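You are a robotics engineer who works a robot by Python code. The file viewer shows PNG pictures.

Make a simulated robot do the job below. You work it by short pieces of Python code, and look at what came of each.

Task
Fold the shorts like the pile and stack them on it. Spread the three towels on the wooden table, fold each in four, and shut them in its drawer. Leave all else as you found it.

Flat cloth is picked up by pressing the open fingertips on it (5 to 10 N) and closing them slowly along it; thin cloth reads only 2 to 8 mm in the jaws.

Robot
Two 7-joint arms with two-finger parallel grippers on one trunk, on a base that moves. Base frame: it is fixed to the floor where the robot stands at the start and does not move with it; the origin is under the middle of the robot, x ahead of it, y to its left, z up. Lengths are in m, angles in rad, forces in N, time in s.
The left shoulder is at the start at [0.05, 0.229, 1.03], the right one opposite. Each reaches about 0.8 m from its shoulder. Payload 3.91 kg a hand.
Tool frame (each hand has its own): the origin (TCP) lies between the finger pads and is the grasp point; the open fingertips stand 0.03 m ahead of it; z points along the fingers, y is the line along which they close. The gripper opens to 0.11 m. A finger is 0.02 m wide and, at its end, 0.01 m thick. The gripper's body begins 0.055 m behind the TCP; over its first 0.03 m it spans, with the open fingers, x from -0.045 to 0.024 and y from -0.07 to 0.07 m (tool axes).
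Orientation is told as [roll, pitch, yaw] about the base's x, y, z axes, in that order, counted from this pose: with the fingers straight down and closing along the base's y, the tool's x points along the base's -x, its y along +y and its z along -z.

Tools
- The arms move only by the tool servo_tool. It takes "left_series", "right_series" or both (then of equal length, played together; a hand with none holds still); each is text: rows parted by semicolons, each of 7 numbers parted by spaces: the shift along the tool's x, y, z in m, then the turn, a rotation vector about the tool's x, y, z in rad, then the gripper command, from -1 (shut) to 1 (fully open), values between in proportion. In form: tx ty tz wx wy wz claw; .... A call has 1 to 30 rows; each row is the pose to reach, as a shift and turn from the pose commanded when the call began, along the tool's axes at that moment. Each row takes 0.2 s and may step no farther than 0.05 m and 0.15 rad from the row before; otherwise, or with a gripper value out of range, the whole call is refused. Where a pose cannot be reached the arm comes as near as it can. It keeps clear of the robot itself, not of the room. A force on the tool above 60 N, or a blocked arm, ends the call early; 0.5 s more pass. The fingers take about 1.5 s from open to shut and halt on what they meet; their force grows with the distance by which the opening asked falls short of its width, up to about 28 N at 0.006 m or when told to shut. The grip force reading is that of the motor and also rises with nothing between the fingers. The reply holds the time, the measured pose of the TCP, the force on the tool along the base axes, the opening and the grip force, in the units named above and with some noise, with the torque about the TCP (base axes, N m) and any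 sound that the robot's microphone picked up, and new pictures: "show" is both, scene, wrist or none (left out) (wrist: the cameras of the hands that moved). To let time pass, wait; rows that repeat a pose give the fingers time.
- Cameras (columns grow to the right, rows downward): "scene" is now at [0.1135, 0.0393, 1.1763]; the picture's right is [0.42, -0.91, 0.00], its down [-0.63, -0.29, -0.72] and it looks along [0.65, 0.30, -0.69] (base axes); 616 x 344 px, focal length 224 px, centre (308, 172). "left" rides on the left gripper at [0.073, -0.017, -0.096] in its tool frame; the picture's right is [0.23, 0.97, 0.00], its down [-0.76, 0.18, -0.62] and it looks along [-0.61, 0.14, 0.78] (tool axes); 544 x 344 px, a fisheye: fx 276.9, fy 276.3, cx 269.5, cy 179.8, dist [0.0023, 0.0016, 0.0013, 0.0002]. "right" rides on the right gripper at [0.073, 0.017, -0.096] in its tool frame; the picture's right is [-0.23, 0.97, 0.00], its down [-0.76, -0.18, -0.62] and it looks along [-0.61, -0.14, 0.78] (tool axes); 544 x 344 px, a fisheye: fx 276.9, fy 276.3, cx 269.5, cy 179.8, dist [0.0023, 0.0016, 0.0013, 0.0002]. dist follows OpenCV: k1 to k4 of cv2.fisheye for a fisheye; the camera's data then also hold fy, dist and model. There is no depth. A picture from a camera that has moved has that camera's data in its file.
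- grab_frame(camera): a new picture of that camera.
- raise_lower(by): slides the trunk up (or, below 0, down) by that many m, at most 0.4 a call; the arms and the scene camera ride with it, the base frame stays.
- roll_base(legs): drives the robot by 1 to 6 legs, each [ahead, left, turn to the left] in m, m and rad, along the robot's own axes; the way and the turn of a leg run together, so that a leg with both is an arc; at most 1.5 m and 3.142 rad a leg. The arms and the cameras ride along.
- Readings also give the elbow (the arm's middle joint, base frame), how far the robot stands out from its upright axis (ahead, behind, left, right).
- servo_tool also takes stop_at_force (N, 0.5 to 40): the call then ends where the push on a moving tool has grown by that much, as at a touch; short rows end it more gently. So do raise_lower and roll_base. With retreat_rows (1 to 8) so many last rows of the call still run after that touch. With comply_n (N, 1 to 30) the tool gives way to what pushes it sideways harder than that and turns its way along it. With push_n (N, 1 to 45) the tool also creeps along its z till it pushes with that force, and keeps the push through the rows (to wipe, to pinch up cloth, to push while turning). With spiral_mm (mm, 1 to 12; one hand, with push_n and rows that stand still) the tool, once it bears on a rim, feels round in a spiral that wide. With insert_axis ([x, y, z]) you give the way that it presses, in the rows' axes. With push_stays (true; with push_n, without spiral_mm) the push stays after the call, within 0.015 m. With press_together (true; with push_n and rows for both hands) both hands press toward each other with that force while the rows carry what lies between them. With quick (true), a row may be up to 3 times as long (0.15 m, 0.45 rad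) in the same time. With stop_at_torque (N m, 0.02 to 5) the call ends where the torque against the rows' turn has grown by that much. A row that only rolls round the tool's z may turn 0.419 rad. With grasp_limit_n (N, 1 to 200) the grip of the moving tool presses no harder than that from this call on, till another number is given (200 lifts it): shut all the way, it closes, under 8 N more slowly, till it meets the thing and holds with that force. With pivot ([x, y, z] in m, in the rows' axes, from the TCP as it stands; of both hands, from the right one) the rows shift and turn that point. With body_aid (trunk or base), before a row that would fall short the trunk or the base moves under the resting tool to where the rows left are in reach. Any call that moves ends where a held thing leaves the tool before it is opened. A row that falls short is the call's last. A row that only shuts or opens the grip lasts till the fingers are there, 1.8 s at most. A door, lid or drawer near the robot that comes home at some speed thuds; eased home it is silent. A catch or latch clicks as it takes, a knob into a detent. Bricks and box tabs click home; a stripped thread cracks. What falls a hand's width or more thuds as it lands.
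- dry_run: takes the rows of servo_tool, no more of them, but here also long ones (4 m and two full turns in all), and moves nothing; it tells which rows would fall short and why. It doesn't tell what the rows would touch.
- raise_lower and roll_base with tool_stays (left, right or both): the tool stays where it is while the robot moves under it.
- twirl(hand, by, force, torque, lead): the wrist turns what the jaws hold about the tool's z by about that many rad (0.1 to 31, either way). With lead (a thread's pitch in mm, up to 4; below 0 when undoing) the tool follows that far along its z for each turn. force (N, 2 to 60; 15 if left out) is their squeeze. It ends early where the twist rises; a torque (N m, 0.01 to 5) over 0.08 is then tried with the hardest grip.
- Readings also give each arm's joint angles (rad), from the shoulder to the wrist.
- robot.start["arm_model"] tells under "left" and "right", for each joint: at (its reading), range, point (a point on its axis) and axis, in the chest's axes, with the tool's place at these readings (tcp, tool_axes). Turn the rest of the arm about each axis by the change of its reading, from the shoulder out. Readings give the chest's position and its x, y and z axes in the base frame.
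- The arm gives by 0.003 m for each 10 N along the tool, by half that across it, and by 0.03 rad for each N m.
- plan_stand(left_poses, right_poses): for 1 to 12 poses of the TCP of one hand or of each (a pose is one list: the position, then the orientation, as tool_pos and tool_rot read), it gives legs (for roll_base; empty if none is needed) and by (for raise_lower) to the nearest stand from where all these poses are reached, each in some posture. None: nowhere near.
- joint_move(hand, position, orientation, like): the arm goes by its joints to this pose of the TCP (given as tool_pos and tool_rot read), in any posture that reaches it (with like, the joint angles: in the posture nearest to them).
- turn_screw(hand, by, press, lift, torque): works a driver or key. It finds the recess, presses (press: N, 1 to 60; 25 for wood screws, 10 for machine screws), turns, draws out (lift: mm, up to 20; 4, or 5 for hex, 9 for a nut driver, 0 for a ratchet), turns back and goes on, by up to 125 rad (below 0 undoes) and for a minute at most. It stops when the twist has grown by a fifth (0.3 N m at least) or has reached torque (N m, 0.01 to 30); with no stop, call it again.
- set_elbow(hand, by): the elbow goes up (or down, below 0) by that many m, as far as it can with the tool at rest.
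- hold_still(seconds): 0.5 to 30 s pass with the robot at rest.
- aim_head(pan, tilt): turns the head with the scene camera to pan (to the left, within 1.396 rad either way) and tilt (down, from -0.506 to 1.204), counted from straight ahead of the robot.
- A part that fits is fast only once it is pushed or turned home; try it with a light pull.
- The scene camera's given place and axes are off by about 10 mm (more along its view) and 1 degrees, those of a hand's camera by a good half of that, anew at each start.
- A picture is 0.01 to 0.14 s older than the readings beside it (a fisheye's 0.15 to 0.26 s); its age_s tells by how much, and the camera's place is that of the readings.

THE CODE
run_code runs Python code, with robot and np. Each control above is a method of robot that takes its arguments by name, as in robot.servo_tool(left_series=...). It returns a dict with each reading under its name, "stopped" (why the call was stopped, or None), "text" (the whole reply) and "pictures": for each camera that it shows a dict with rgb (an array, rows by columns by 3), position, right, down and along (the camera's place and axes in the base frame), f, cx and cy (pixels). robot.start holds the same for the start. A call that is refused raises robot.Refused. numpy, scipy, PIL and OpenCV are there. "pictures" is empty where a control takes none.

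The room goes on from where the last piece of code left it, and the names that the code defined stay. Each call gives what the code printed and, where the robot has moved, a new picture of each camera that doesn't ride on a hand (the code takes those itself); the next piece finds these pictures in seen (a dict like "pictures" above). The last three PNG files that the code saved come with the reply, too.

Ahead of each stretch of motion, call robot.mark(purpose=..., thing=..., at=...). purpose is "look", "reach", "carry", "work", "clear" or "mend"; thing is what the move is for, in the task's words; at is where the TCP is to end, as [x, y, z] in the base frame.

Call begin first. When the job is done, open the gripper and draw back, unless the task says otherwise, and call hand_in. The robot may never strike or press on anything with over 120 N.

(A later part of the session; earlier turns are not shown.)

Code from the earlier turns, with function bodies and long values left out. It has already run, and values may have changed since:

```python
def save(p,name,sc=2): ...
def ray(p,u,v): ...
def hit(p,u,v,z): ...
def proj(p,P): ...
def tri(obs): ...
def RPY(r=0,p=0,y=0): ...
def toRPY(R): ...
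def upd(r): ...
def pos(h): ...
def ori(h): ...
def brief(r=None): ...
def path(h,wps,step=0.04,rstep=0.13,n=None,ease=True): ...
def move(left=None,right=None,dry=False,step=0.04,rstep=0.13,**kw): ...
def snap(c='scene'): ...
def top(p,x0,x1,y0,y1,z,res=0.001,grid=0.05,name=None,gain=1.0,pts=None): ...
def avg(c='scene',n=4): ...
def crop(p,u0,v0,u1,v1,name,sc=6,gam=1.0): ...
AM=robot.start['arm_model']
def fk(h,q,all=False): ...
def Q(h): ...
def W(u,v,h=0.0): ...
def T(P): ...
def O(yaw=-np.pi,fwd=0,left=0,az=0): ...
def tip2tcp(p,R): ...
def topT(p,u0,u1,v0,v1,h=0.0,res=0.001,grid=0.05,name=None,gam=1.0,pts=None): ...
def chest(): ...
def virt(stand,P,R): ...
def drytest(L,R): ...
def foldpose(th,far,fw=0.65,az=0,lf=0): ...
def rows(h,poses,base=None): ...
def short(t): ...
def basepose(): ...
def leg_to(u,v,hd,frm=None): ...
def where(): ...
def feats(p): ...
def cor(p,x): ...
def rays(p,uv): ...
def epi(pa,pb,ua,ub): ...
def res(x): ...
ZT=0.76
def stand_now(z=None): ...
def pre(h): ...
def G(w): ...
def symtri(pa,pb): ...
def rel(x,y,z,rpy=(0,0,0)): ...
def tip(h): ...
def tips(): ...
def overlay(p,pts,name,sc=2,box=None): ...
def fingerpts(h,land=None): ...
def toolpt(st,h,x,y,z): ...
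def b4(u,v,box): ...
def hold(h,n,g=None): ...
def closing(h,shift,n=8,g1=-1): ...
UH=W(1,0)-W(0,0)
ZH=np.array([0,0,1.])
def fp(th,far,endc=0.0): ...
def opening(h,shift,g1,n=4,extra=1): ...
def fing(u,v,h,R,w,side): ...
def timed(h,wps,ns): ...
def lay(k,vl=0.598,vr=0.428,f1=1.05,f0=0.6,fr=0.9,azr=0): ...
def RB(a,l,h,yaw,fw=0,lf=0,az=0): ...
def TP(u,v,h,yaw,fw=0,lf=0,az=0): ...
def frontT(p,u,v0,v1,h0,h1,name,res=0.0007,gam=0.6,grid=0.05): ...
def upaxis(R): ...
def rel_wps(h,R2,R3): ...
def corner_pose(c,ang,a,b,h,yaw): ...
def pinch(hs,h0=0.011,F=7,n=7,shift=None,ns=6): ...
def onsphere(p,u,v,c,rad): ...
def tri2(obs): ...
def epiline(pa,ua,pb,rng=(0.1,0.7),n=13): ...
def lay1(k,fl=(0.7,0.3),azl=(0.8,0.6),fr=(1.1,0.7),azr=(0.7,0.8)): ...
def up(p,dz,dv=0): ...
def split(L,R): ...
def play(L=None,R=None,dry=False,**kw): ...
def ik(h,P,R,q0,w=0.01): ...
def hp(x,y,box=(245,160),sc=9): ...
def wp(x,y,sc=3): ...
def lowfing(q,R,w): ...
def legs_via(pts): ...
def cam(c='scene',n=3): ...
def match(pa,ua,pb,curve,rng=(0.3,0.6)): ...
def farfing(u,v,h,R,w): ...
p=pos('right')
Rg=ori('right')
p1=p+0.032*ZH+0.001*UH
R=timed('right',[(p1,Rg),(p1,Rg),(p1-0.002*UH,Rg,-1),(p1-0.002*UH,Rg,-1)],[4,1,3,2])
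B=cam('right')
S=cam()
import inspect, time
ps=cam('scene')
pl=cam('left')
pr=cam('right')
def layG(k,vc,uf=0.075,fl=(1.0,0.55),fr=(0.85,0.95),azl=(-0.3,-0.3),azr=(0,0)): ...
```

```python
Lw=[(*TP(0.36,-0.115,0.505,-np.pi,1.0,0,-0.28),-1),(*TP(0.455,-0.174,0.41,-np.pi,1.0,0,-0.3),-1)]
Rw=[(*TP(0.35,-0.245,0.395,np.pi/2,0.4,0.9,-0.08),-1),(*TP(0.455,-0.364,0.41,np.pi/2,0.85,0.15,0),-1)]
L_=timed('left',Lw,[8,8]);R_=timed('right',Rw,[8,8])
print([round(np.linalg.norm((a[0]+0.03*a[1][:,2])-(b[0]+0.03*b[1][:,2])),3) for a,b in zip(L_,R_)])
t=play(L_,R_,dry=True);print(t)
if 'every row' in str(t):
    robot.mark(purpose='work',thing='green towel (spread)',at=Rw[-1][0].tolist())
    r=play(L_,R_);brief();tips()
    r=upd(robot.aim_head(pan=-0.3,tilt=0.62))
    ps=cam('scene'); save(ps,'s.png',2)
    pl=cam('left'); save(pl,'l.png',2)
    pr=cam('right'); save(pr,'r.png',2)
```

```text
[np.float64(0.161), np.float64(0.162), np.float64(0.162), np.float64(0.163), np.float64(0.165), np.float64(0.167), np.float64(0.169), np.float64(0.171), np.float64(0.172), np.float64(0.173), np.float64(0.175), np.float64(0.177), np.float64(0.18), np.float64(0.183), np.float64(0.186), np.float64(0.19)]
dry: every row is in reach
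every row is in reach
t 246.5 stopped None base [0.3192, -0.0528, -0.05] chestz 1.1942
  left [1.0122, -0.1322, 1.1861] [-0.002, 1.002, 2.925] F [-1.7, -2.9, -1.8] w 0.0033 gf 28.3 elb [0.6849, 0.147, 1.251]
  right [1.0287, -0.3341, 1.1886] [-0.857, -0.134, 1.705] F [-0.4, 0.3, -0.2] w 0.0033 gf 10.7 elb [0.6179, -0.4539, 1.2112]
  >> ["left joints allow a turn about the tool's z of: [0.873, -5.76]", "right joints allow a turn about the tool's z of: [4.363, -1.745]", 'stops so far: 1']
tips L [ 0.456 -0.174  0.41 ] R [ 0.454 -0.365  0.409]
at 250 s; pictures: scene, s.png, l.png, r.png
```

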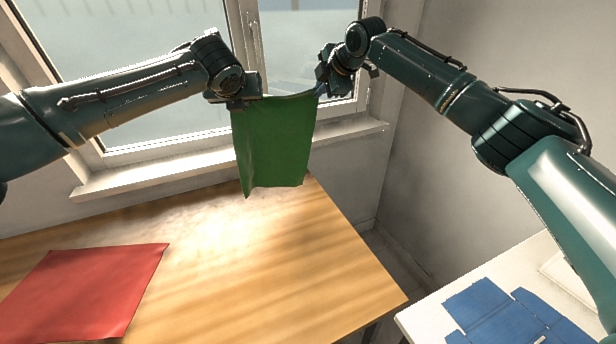

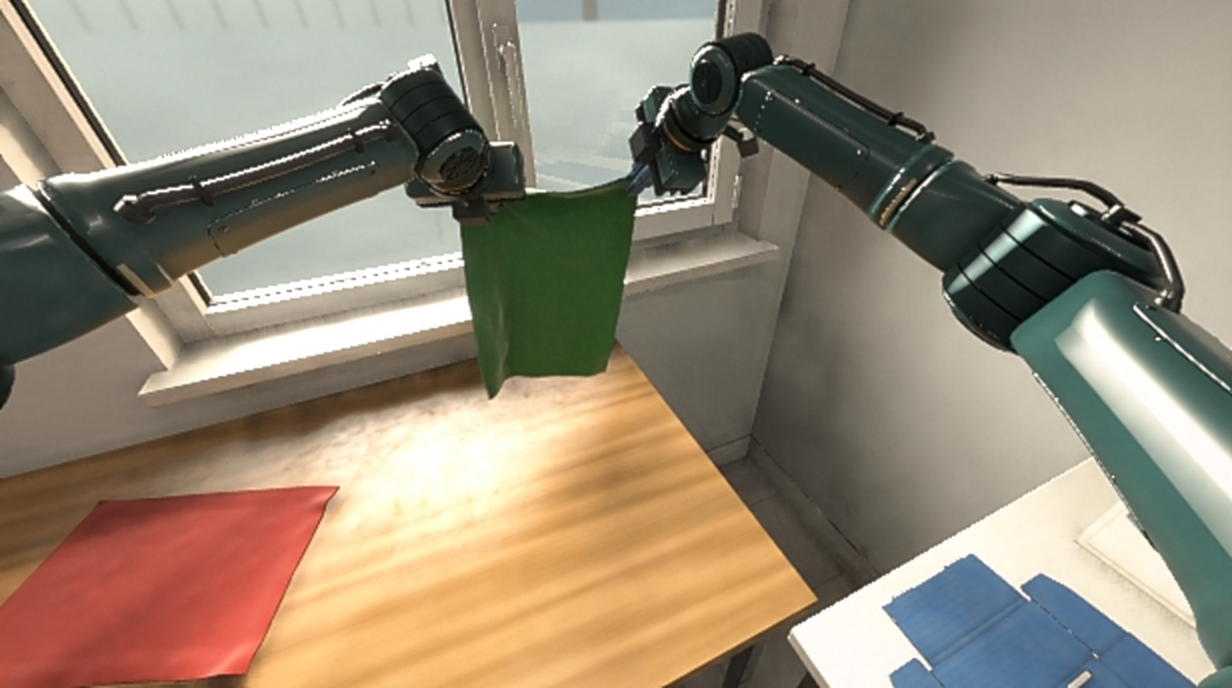

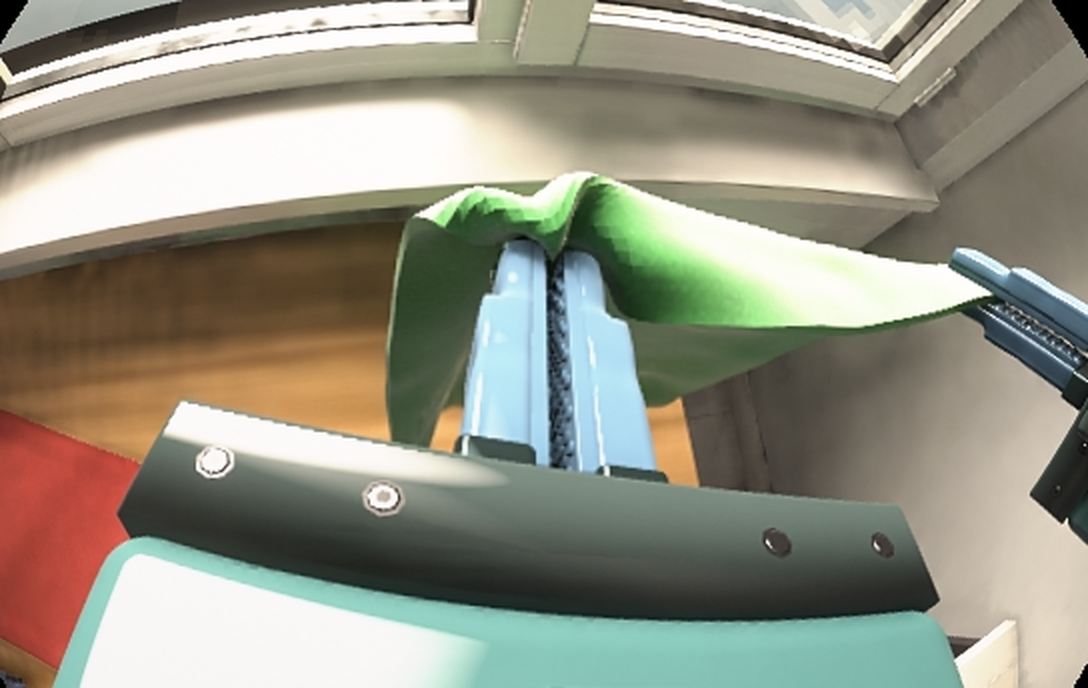

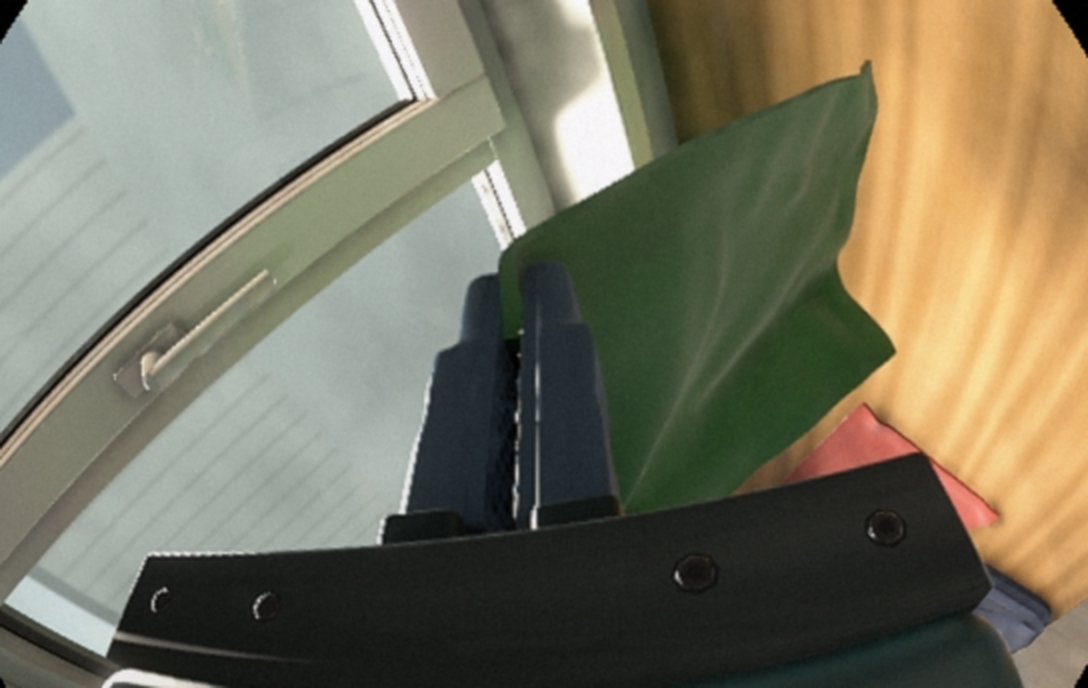

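```python
def layG2(k):
    u=0.08+0.375*(1-k);h=0.025+0.335*(1-k);m=lambda a,b:a+(b-a)*k
    return TP(u,-0.172,h,-np.pi,m(0.95,0.5),0,m(-0.45,-0.3)),TP(u,-0.372,h,np.pi/2,m(0.85,0.95),0.15*(1-k),0)
ks=np.r_[0.0,np.linspace(0.05,1,17)]
a0,b0=layG2(0)
L_=timed('left',[(*a0,-1)],[2])+[(*layG2(k)[0],-1) for k in ks[1:]]
R_=timed('right',[(*b0,-1)],[2])+[(*layG2(k)[1],-1) for k in ks[1:]]
t=play(L_,R_,dry=True)
if 'every row' in str(t):
    robot.mark(purpose='work',thing='green towel (spread)',at=R_[-1][0].tolist())
    r=play(L_,R_);brief();tips()
    r=upd(robot.aim_head(pan=-0.35,tilt=0.8))
    ps=cam('scene'); save(ps,'s.png',2)
    topT(ps,0.0,0.65,-0.5,0.2,name='t.png',gam=0.7)
    pl=cam('left'); save(pl,'l.png',2)
```

```text
dry: every row is in reach
t 254.7 stopped None base [0.3192, -0.0528, -0.05] chestz 1.1949
  left [0.6481, -0.1616, 0.8119] [0.0, 0.497, 2.92] F [-1.6, -2.4, -2.2] w 0.0033 gf 28.0 elb [0.6579, 0.1312, 1.0609]
  right [0.6526, -0.3669, 0.803] [-0.948, 0.0, 1.655] F [-0.3, 0.8, -0.2] w 0.0033 gf 11.3 elb [0.379, -0.583, 1.1001]
  >> ["left joints allow a turn about the tool's z of: [2.094, -3.142]", "right joints allow a turn about the tool's z of: [5.061, -3.491]", 'stops so far: 1']
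tips L [ 0.08  -0.172  0.026] R [ 0.079 -0.372  0.026]
at 256 s; pictures: scene, s.png, t.png, l.png
```

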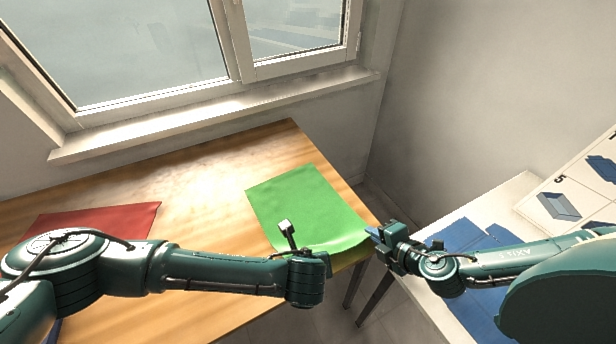

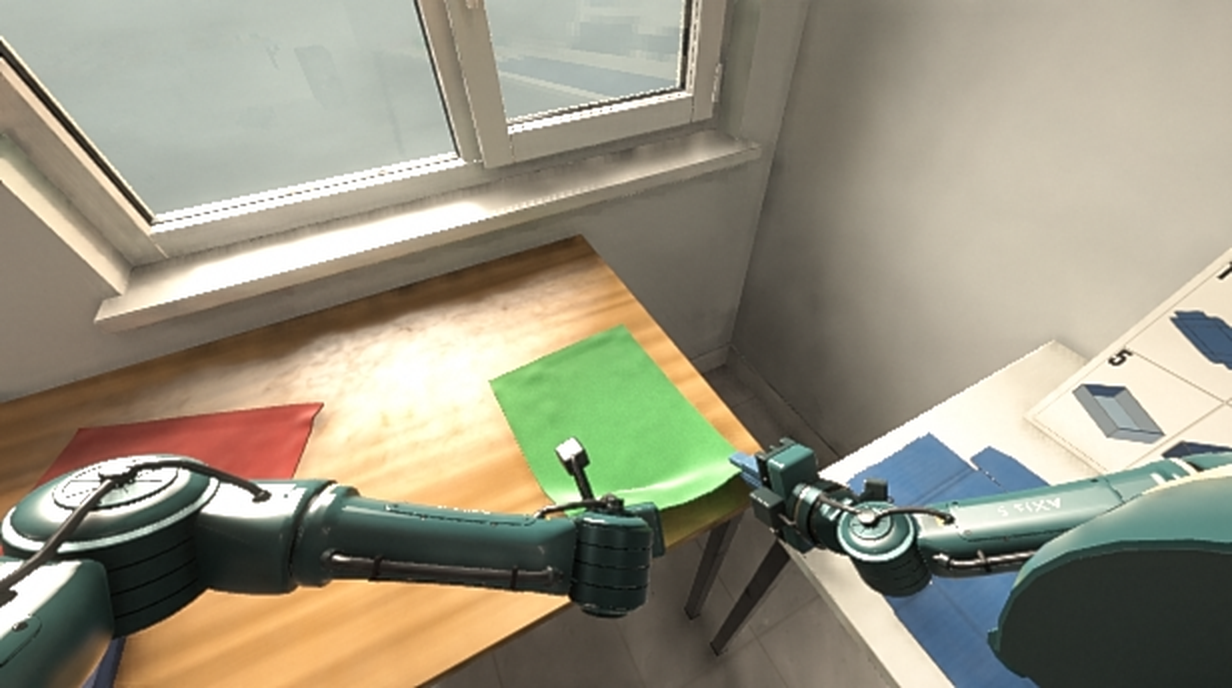

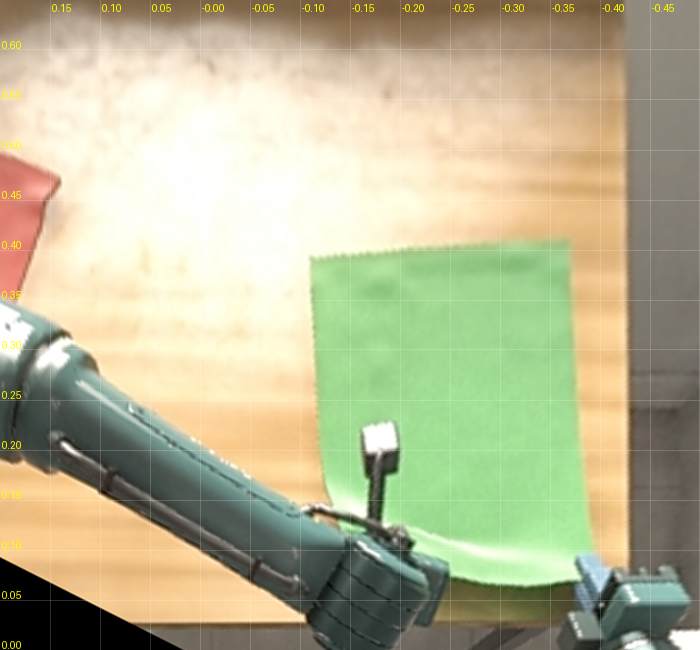

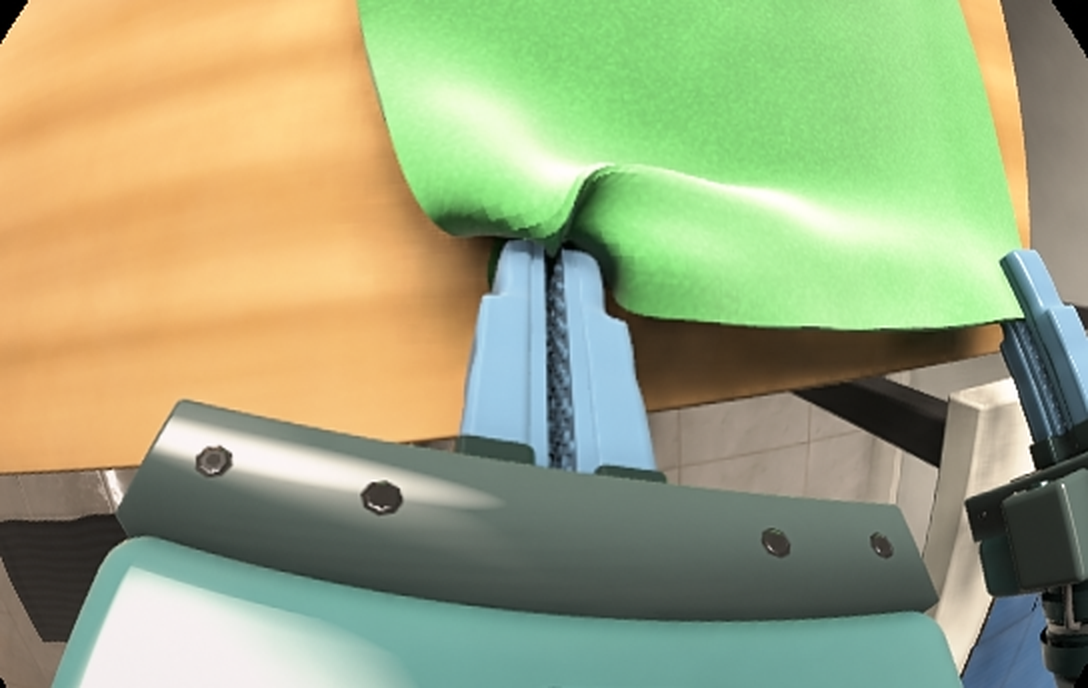

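```python
pr=cam('right'); save(pr,'r.png',2)
q=proj(pr,W(*tip('left')));print(q)
crop(pl,180,60,340,190,'c.png',6,0.6)
crop(pr,int(q[0])-70,int(q[1])-60,int(q[0])+70,int(q[1])+50,'c2.png',7,0.6)
```

```text
[312.53 312.66]
at 256 s; pictures: r.png, c.png, c2.png
```

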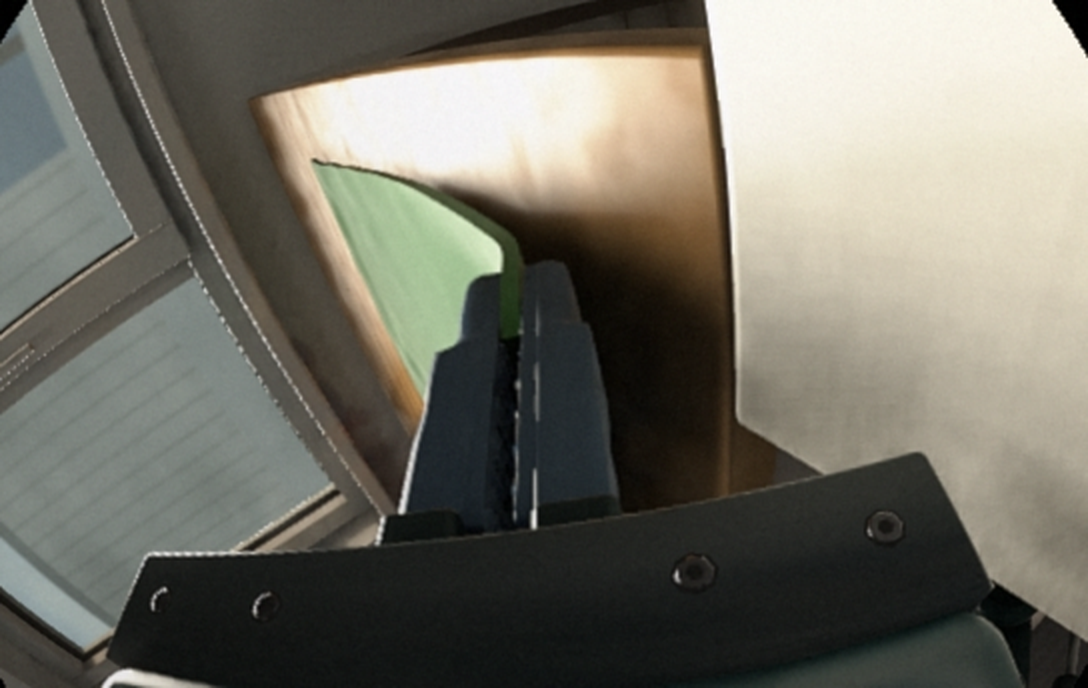

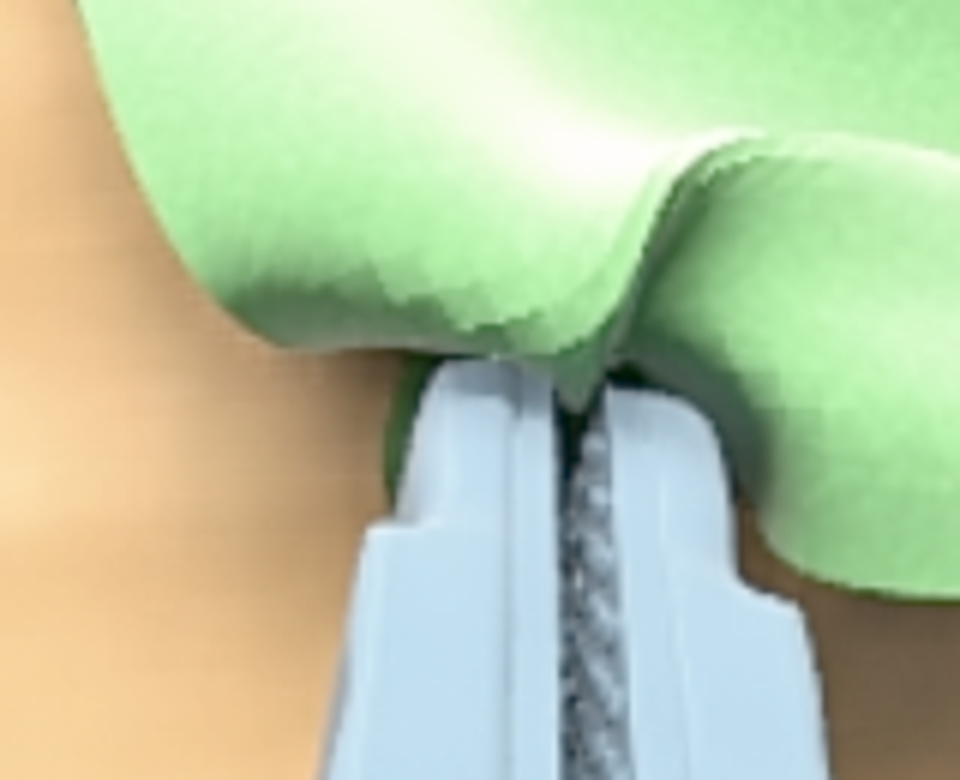

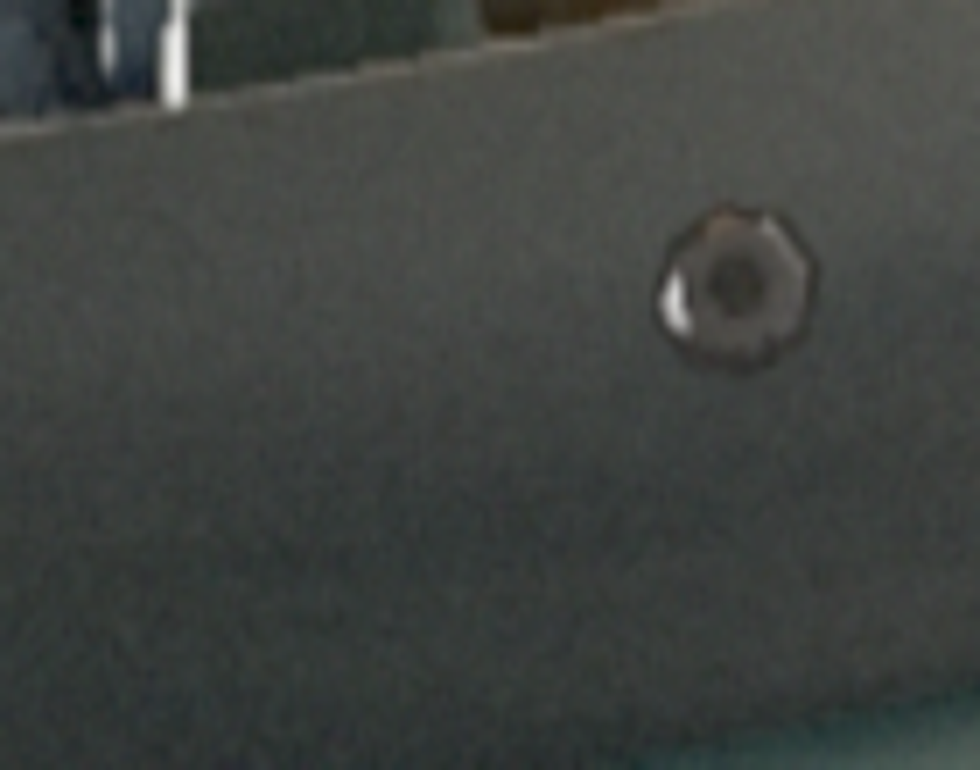

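```python
print(tri2([(ps,395.5,317),(pr,369.5,208)]))
for sy in(-0.07,-0.055):
  for sx in(-0.045,0.024):
    for sz in(-0.055,-0.085):
        y=sy*np.sign(ori('right')[2,1])
        print(sy,sx,sz,T(pos('right')+ori('right')@[sx,y,sz]))
crop(ps,340,200,460,340,'c.png',7,0.7)
```

```text
(array([-0.047, -0.339,  0.008]), [[-7.8, -35.9], [130.1, 103.5]])
-0.07 -0.045 -0.055 [-0.031 -0.328  0.019]
-0.07 -0.045 -0.085 [-0.055 -0.328  0.036]
-0.07 0.024 -0.055 [-0.031 -0.397  0.019]
-0.07 0.024 -0.085 [-0.055 -0.397  0.036]
-0.055 -0.045 -0.055 [-0.022 -0.328  0.031]
-0.055 -0.045 -0.085 [-0.047 -0.328  0.048]
-0.055 0.024 -0.055 [-0.022 -0.397  0.031]
-0.055 0.024 -0.085 [-0.046 -0.397  0.048]
at 256 s; pictures: c.png
```

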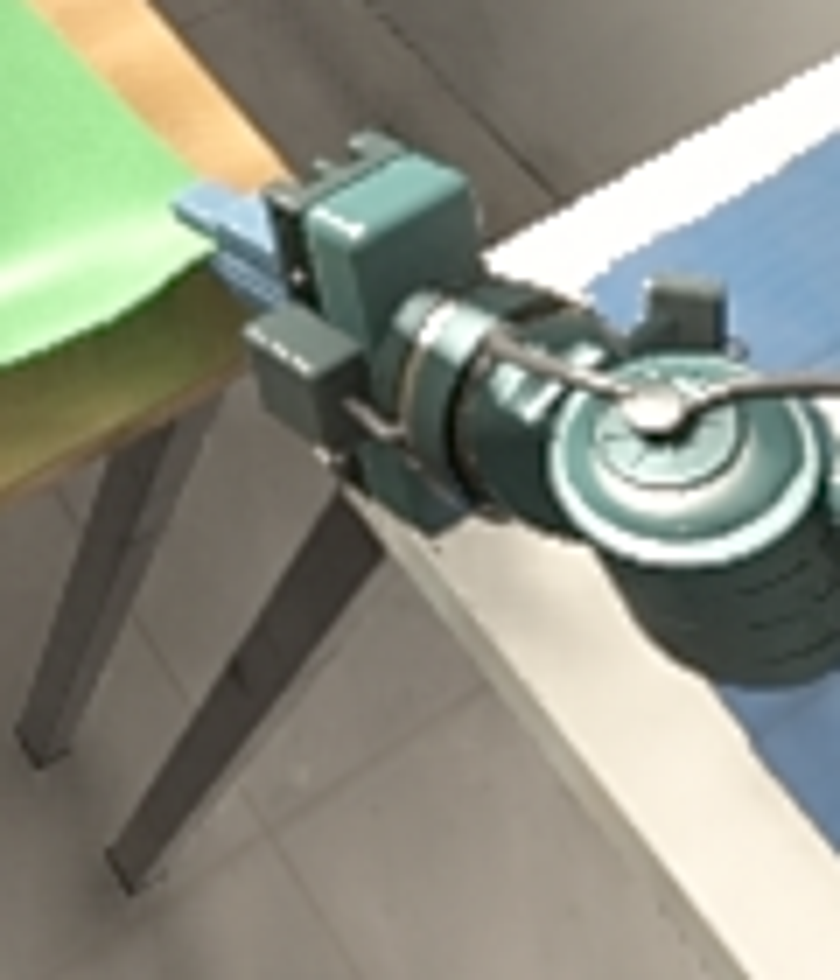

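```python
print(T(pr['position']))
for hh in(0.0,0.015,0.025,0.035):
    print(hh,T(hit(pr,369.5,208,ZT+hh)),T(hit(pr,353,5,ZT+hh)),T(hit(ps,389,269,ZT+hh)),T(hit(ps,527,171,ZT+hh)))
print(T(hit(pr,361,150,ZT)),T(hit(pr,351,29,ZT)))
```

```text
[-0.029 -0.445  0.077]
0.0 [ 0.033 -0.341  0.   ] [ 0.033 -0.436  0.   ] [-0.026 -0.364  0.   ] [ 0.017 -1.01   0.   ]
0.015 [ 0.021 -0.361  0.015] [ 0.021 -0.438  0.015] [-0.028 -0.357  0.015] [ 0.013 -0.986  0.015]
0.025 [ 0.013 -0.375  0.025] [ 0.013 -0.439  0.025] [-0.03  -0.352  0.025] [ 0.01  -0.971  0.025]
0.035 [ 0.005 -0.388  0.035] [ 0.005 -0.44   0.035] [-0.032 -0.348  0.035] [ 0.008 -0.955  0.035]
[ 0.037 -0.375  0.   ] [ 0.036 -0.427  0.   ]
at 256 s; pictures: none, as the robot has not moved
```

```python
Rr1=O(np.pi/2,0.72);Rr2=O(np.pi/2,0.55,0.1)
Rw=[(lowfing((0.073,-0.373,0.021),Rr1,0.004),Rr1,-1),(lowfing((0.069,-0.373,0.018),Rr1,0.024),Rr1,G(0.024)),(lowfing((0.069,-0.373,0.018),Rr1,0.024),Rr1,G(0.024)),(lowfing((0.062,-0.408,0.022),Rr1,0.024),Rr1,G(0.024)),(*TP(0.09,-0.39,0.16,np.pi/2,0.55,0.1),G(0.03))]
Lw=[(*TP(0.072,-0.17,0.013,-np.pi,0.2,0,-0.2),-1),(*TP(0.07,-0.165,0.010,-np.pi,0.15,0,-0.2),G(0.035)),(*TP(0.07,-0.162,0.010,-np.pi,0.15,0,-0.2),G(0.05)),(*TP(0.07,-0.16,0.05,-np.pi,0.2,0,-0.2),G(0.05)),(*TP(0.10,0.03,0.17,-np.pi,0.45,0,-0.2),G(0.05))]
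ns=[3,3,2,3,6]
L_=timed('left',Lw,ns);R_=timed('right',Rw,ns)
t=play(L_,R_,dry=True)
if 'every row' in str(t):
    robot.mark(purpose='clear',thing='green towel',at=R_[-1][0].tolist())
    r=play(L_,R_);brief();tips()
    ps=cam('scene'); save(ps,'s.png',2)
    topT(ps,0.0,0.65,-0.5,0.2,name='t.png',gam=0.7)
    pl=cam('left'); save(pl,'l.png',2)
```

```text
dry: every row is in reach
t 259.9 stopped None base [0.3192, -0.0528, -0.05] chestz 1.1948
  left [0.6533, 0.0398, 0.9582] [0.005, 0.452, 3.018] F [-1.6, -2.4, -2.2] w 0.0502 gf 0.0 elb [0.6341, 0.3439, 1.155]
  right [0.6732, -0.3855, 0.9455] [-0.553, -0.096, 1.675] F [-0.6, 0.6, -0.1] w 0.0297 gf 0.2 elb [0.356, -0.599, 1.189]
  >> ["left joints allow a turn about the tool's z of: [2.269, -4.887]", "right joints allow a turn about the tool's z of: [3.665, -2.269]", 'stops so far: 1']
tips L [0.1   0.03  0.171] R [ 0.089 -0.39   0.16 ]
at 260 s; pictures: scene, s.png, t.png, l.png
```

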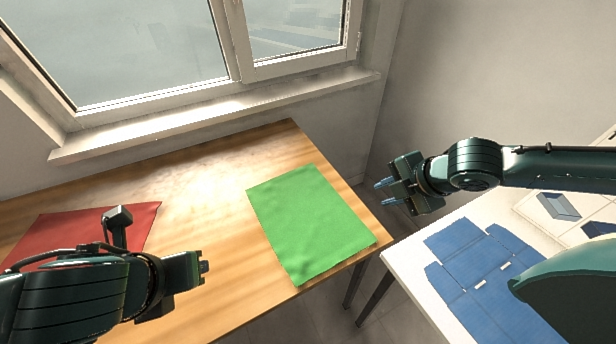

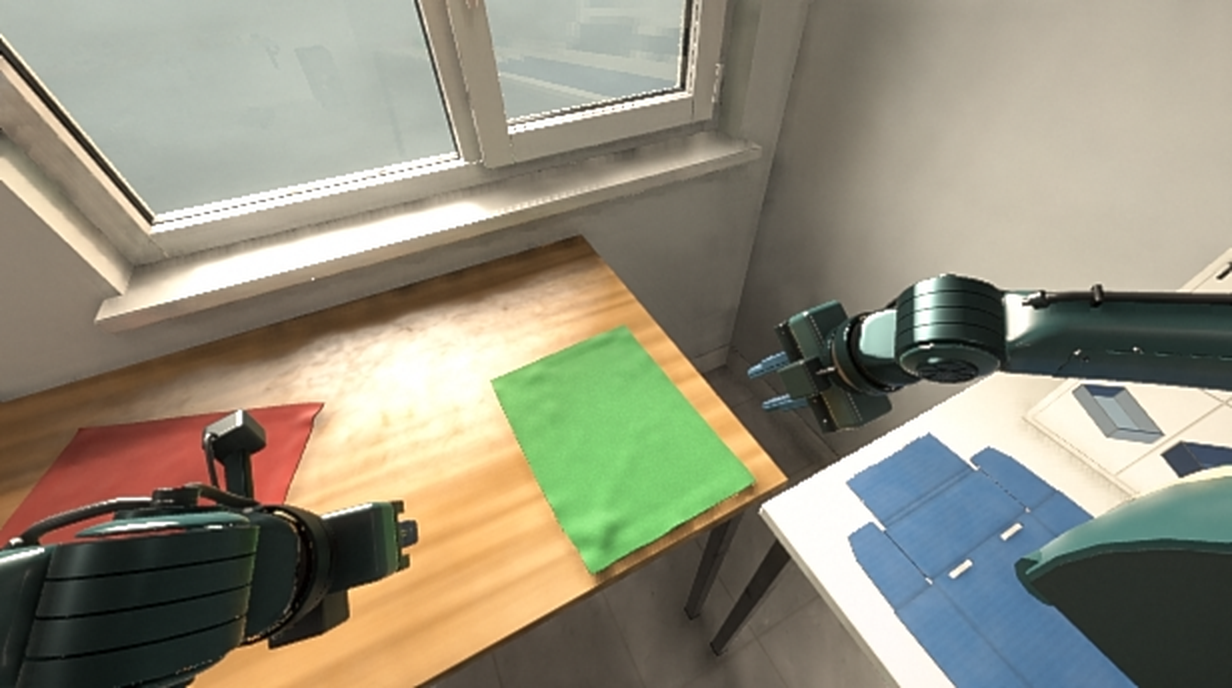

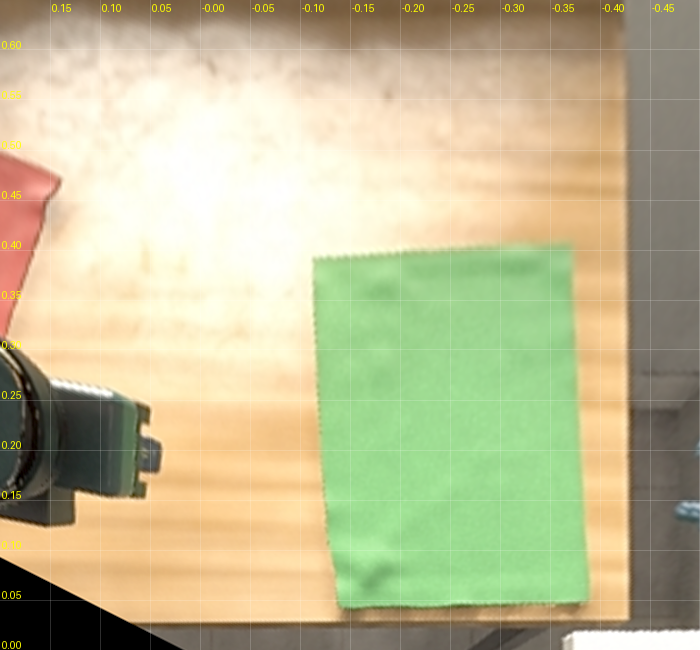

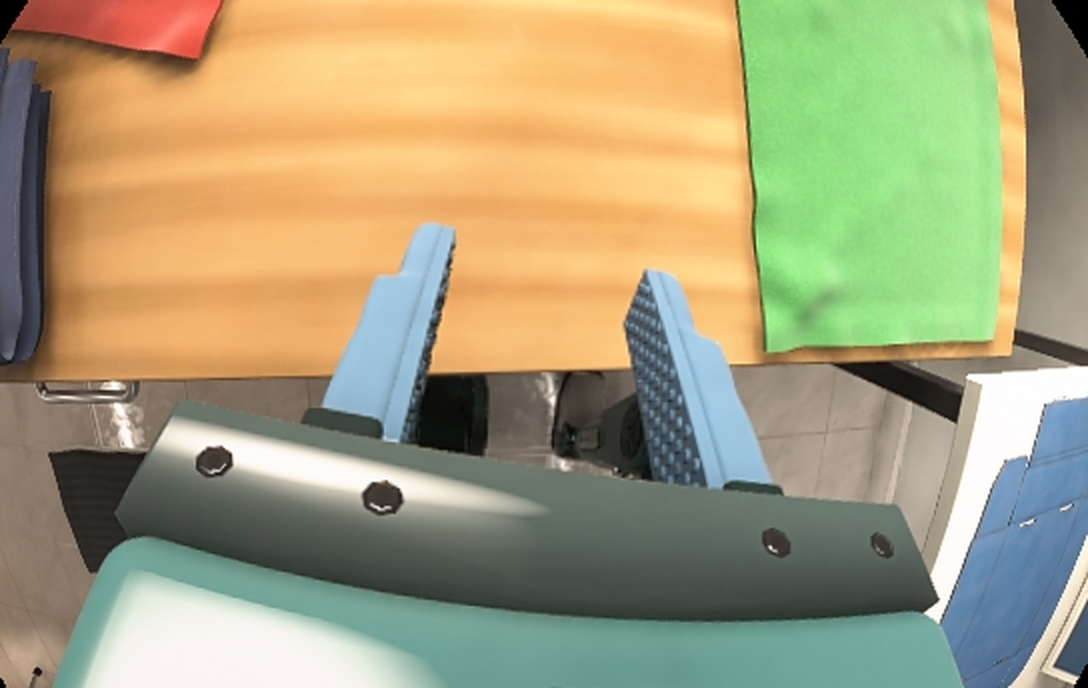

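```python
GREEN=[(0.392,-0.113),(0.405,-0.372),(0.047,-0.388),(0.042,-0.138)]
robot.mark(purpose='look',thing='cream towel',at=pos('left').tolist())
r=upd(robot.aim_head(pan=-1.39,tilt=0.6))
ps=cam('scene'); save(ps,'s.png',2)
print({k:v for k,v in r.items() if 'stand' in k or 'out' in k})
```

```text
{'stands out': [0.41, 0.3, 0.48, 0.6]}
at 262 s; pictures: scene, s.png
```

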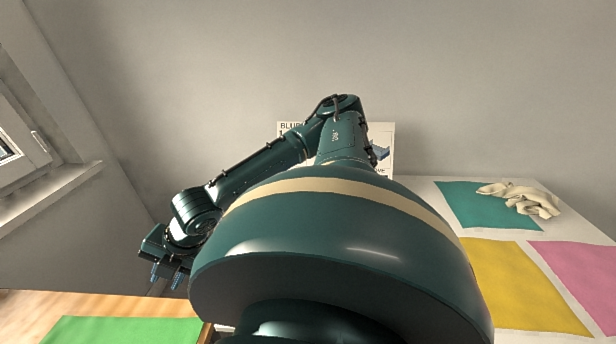

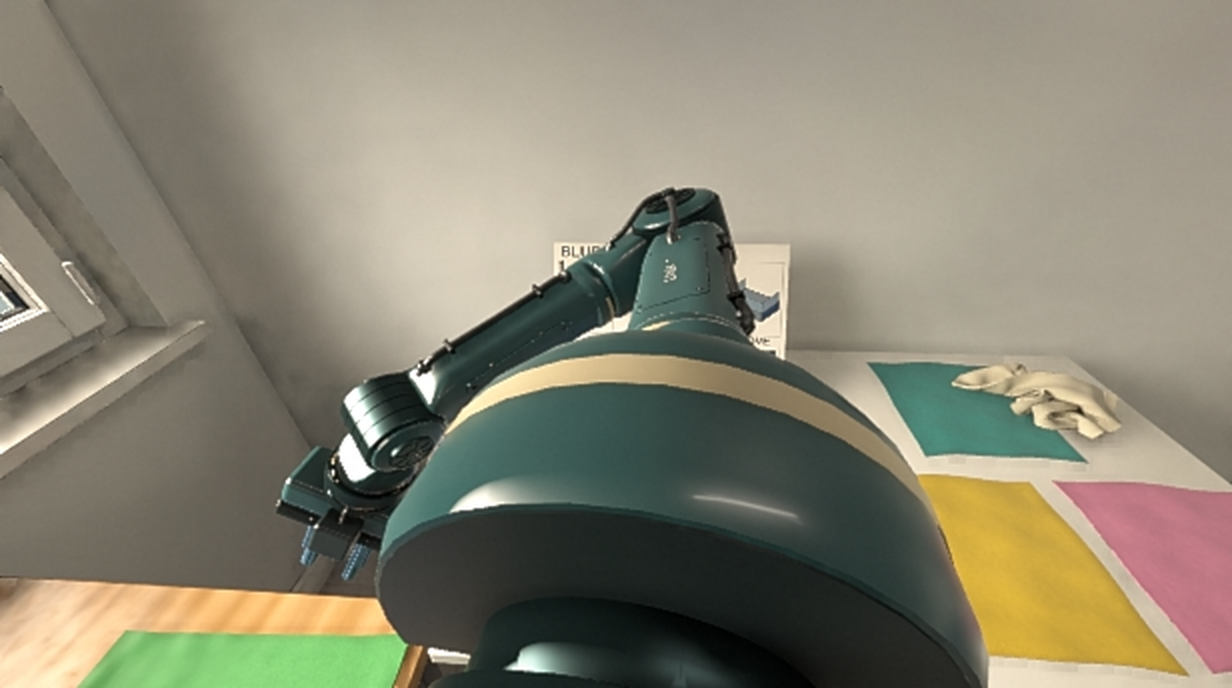

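```python
PA=ps
crop(ps,455,165,580,235,'c.png',9,1.0)
lg=legs_via([(-0.6,0.05,-0.8)]);print(lg)
robot.mark(purpose='reach',thing='cream towel',at=W(-0.9,-0.5,0.2).tolist())
r=upd(robot.roll_base(legs=lg));where();print(r['stopped'])
ps=cam('scene'); save(ps,'s.png',2)
```

```text
[[-0.35410995205045287, -0.0791474490541488, -0.6676758746513174]]
stand u,v,hd,z -0.59 0.048 -0.801 1.1946 odo [-0.0235, 0.0013, -0.725]
None
at 264 s; pictures: scene, c.png, s.png
```

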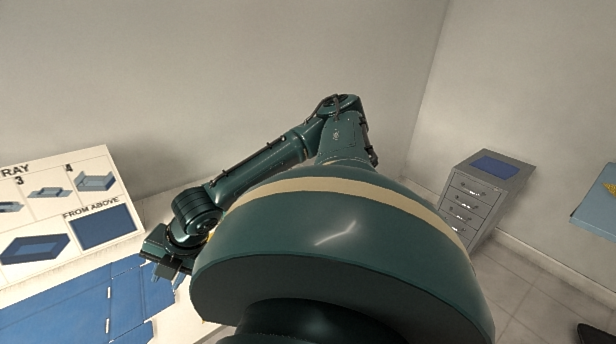

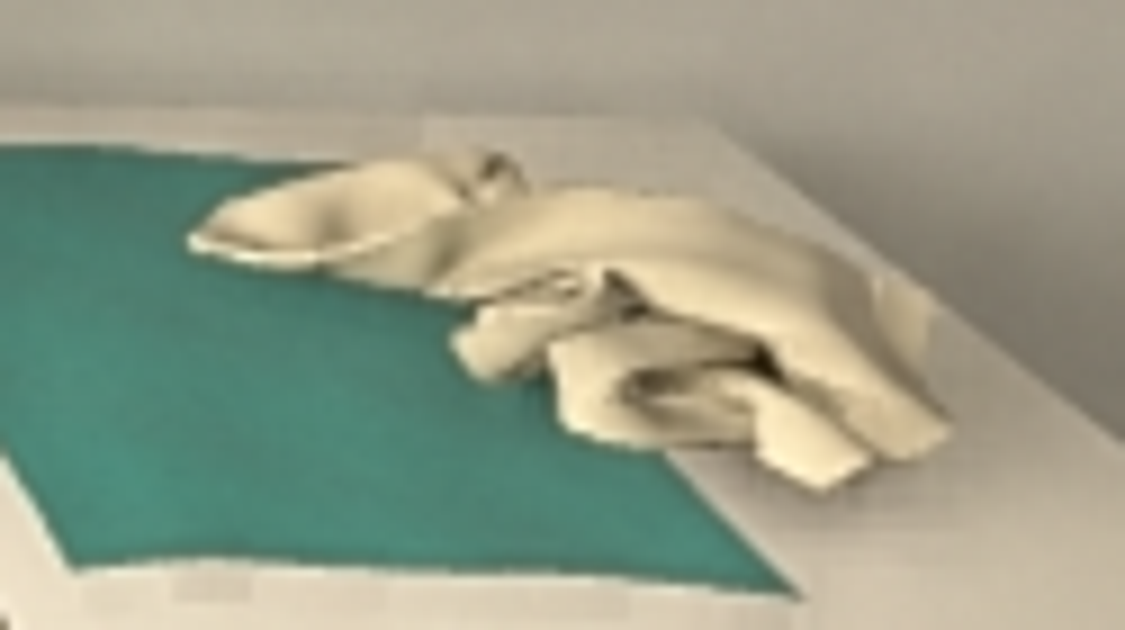

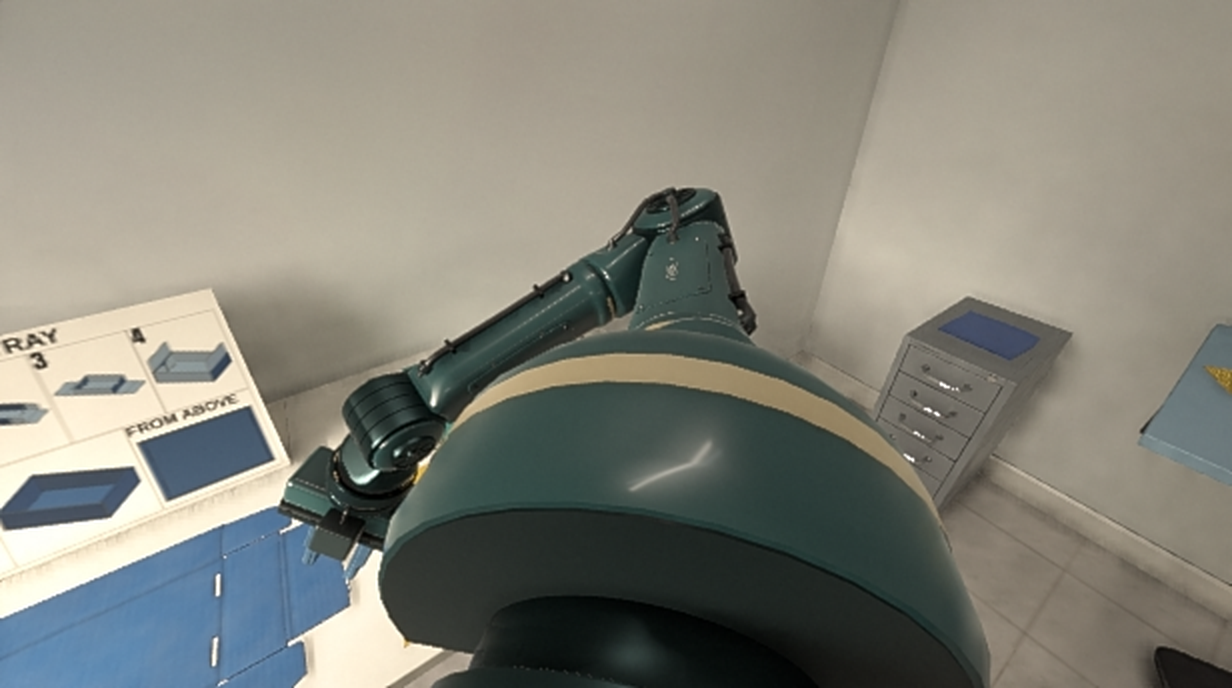

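```python
PB=ps
print(T(hit(ps,468,255,0)),T(hit(ps,572,215,0.75)),T(hit(ps,580,335,0.0)))
lg=legs_via([(-0.98,-0.1,-1.57)]);print(lg)
r=upd(robot.roll_base(legs=lg));where();print(r['stopped'])
r=upd(robot.aim_head(pan=0,tilt=0.62))
ps=cam('scene'); save(ps,'s.png',2)
q=proj(ps,W(-0.95,-0.85,0.04)).astype(int);crop(ps,q[0]-65,q[1]-42,q[0]+65,q[1]+42,'c.png',9,1.2)
```

```text
[-2.056 -0.233 -0.76 ] [-1.755 -0.012 -0.01 ] [-2.035  0.319 -0.76 ]
[[-0.009887675486159785, -0.4269336215578645, -0.768717553629424]]
stand u,v,hd,z -0.972 -0.1 -1.553 1.1944 odo [-0.3922, -0.1769, -1.473]
None
at 270 s; pictures: scene, s.png, c.png
```

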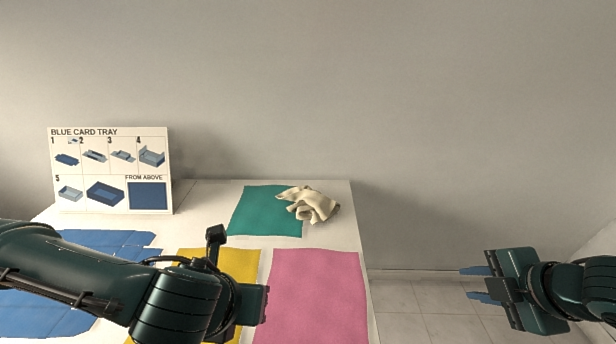

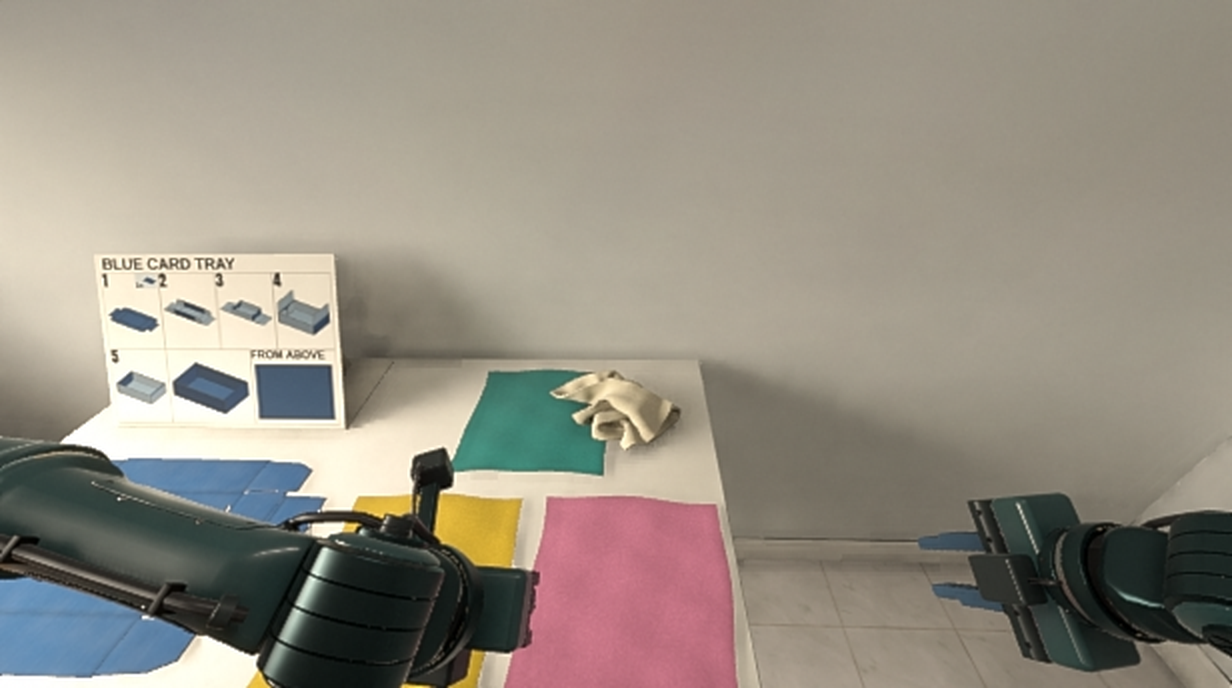

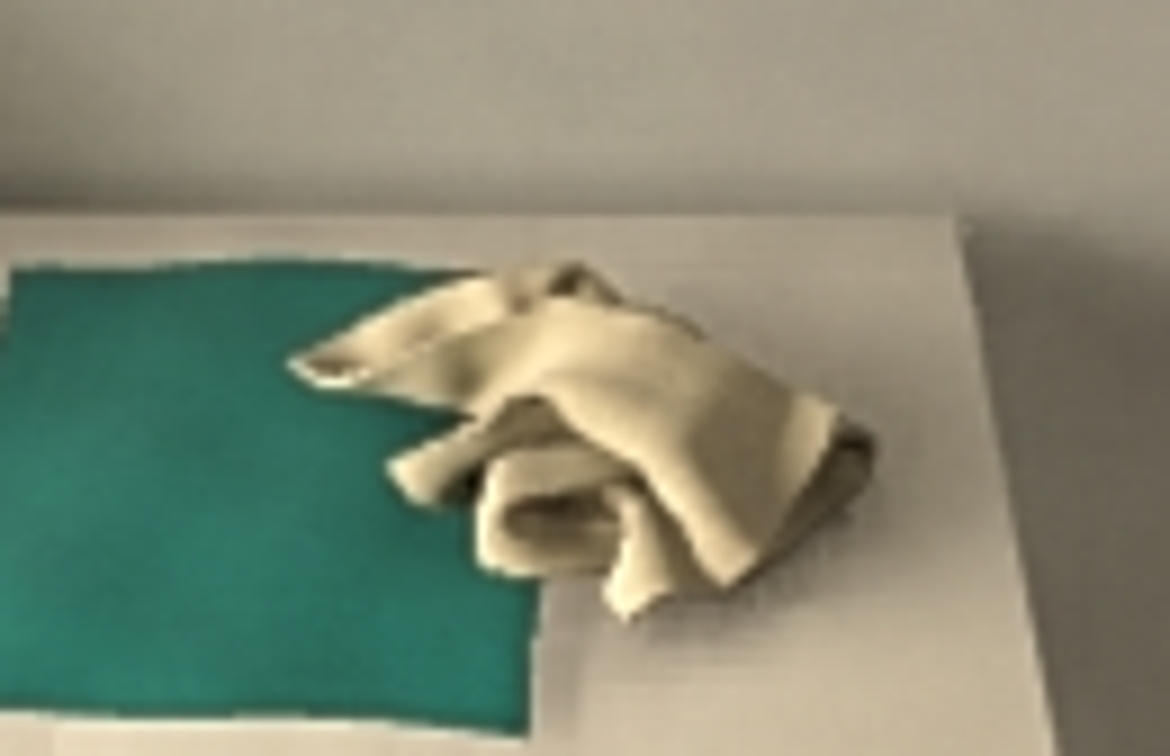

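```python
PC=ps;box=(q[0]-65,q[1]-42);print(box)
def cp(x,y,b,sc=9): return (b[0]+x/sc-0.5,b[1]+y/sc-0.5)
for nm,a,b in [('topcorner',(905,462),(728,587)),('topcorner2',(947,435),(728,587)),('flap',(825,490),(625,618)),('lefttip',(190,240),(290,365)),('teal nr',(802,600),(528,738)),('rightfold',(880,275),(845,410)),('tablecorner',(710,120),(958,215)),('small',(450,345),(388,468))]:
    print(nm,tri2([(PA,*cp(*a,(455,165))),(PC,*cp(*b,box))]))
topT(ps,-1.2,-0.7,-1.05,-0.6,h=0.03,res=0.0006,name='t.png')
```

```text
(np.int64(243), np.int64(156))
topcorner (array([-1.   , -0.748,  0.038]), [[-0.0, -0.2], [0.0, 0.2]])
topcorner2 (array([-0.999, -0.739,  0.055]), [[0.4, 1.2], [-0.1, -1.2]])
flap (array([-0.963, -0.734,  0.036]), [[-0.1, -0.2], [0.0, 0.2]])
lefttip (array([-0.82 , -0.877,  0.027]), [[0.0, 0.2], [0.0, -0.2]])
teal nr (array([-0.931, -0.691,  0.024]), [[-0.0, -0.2], [0.0, 0.2]])
rightfold (array([-1.047, -0.83 ,  0.054]), [[0.3, 1.1], [-0.1, -1.1]])
tablecorner (array([-1.112, -0.988,  0.022]), [[0.0, -0.2], [0.0, 0.1]])
small (array([-0.871, -0.8  ,  0.043]), [[-0.0, -0.3], [0.0, 0.3]])
at 270 s; pictures: t.png
```

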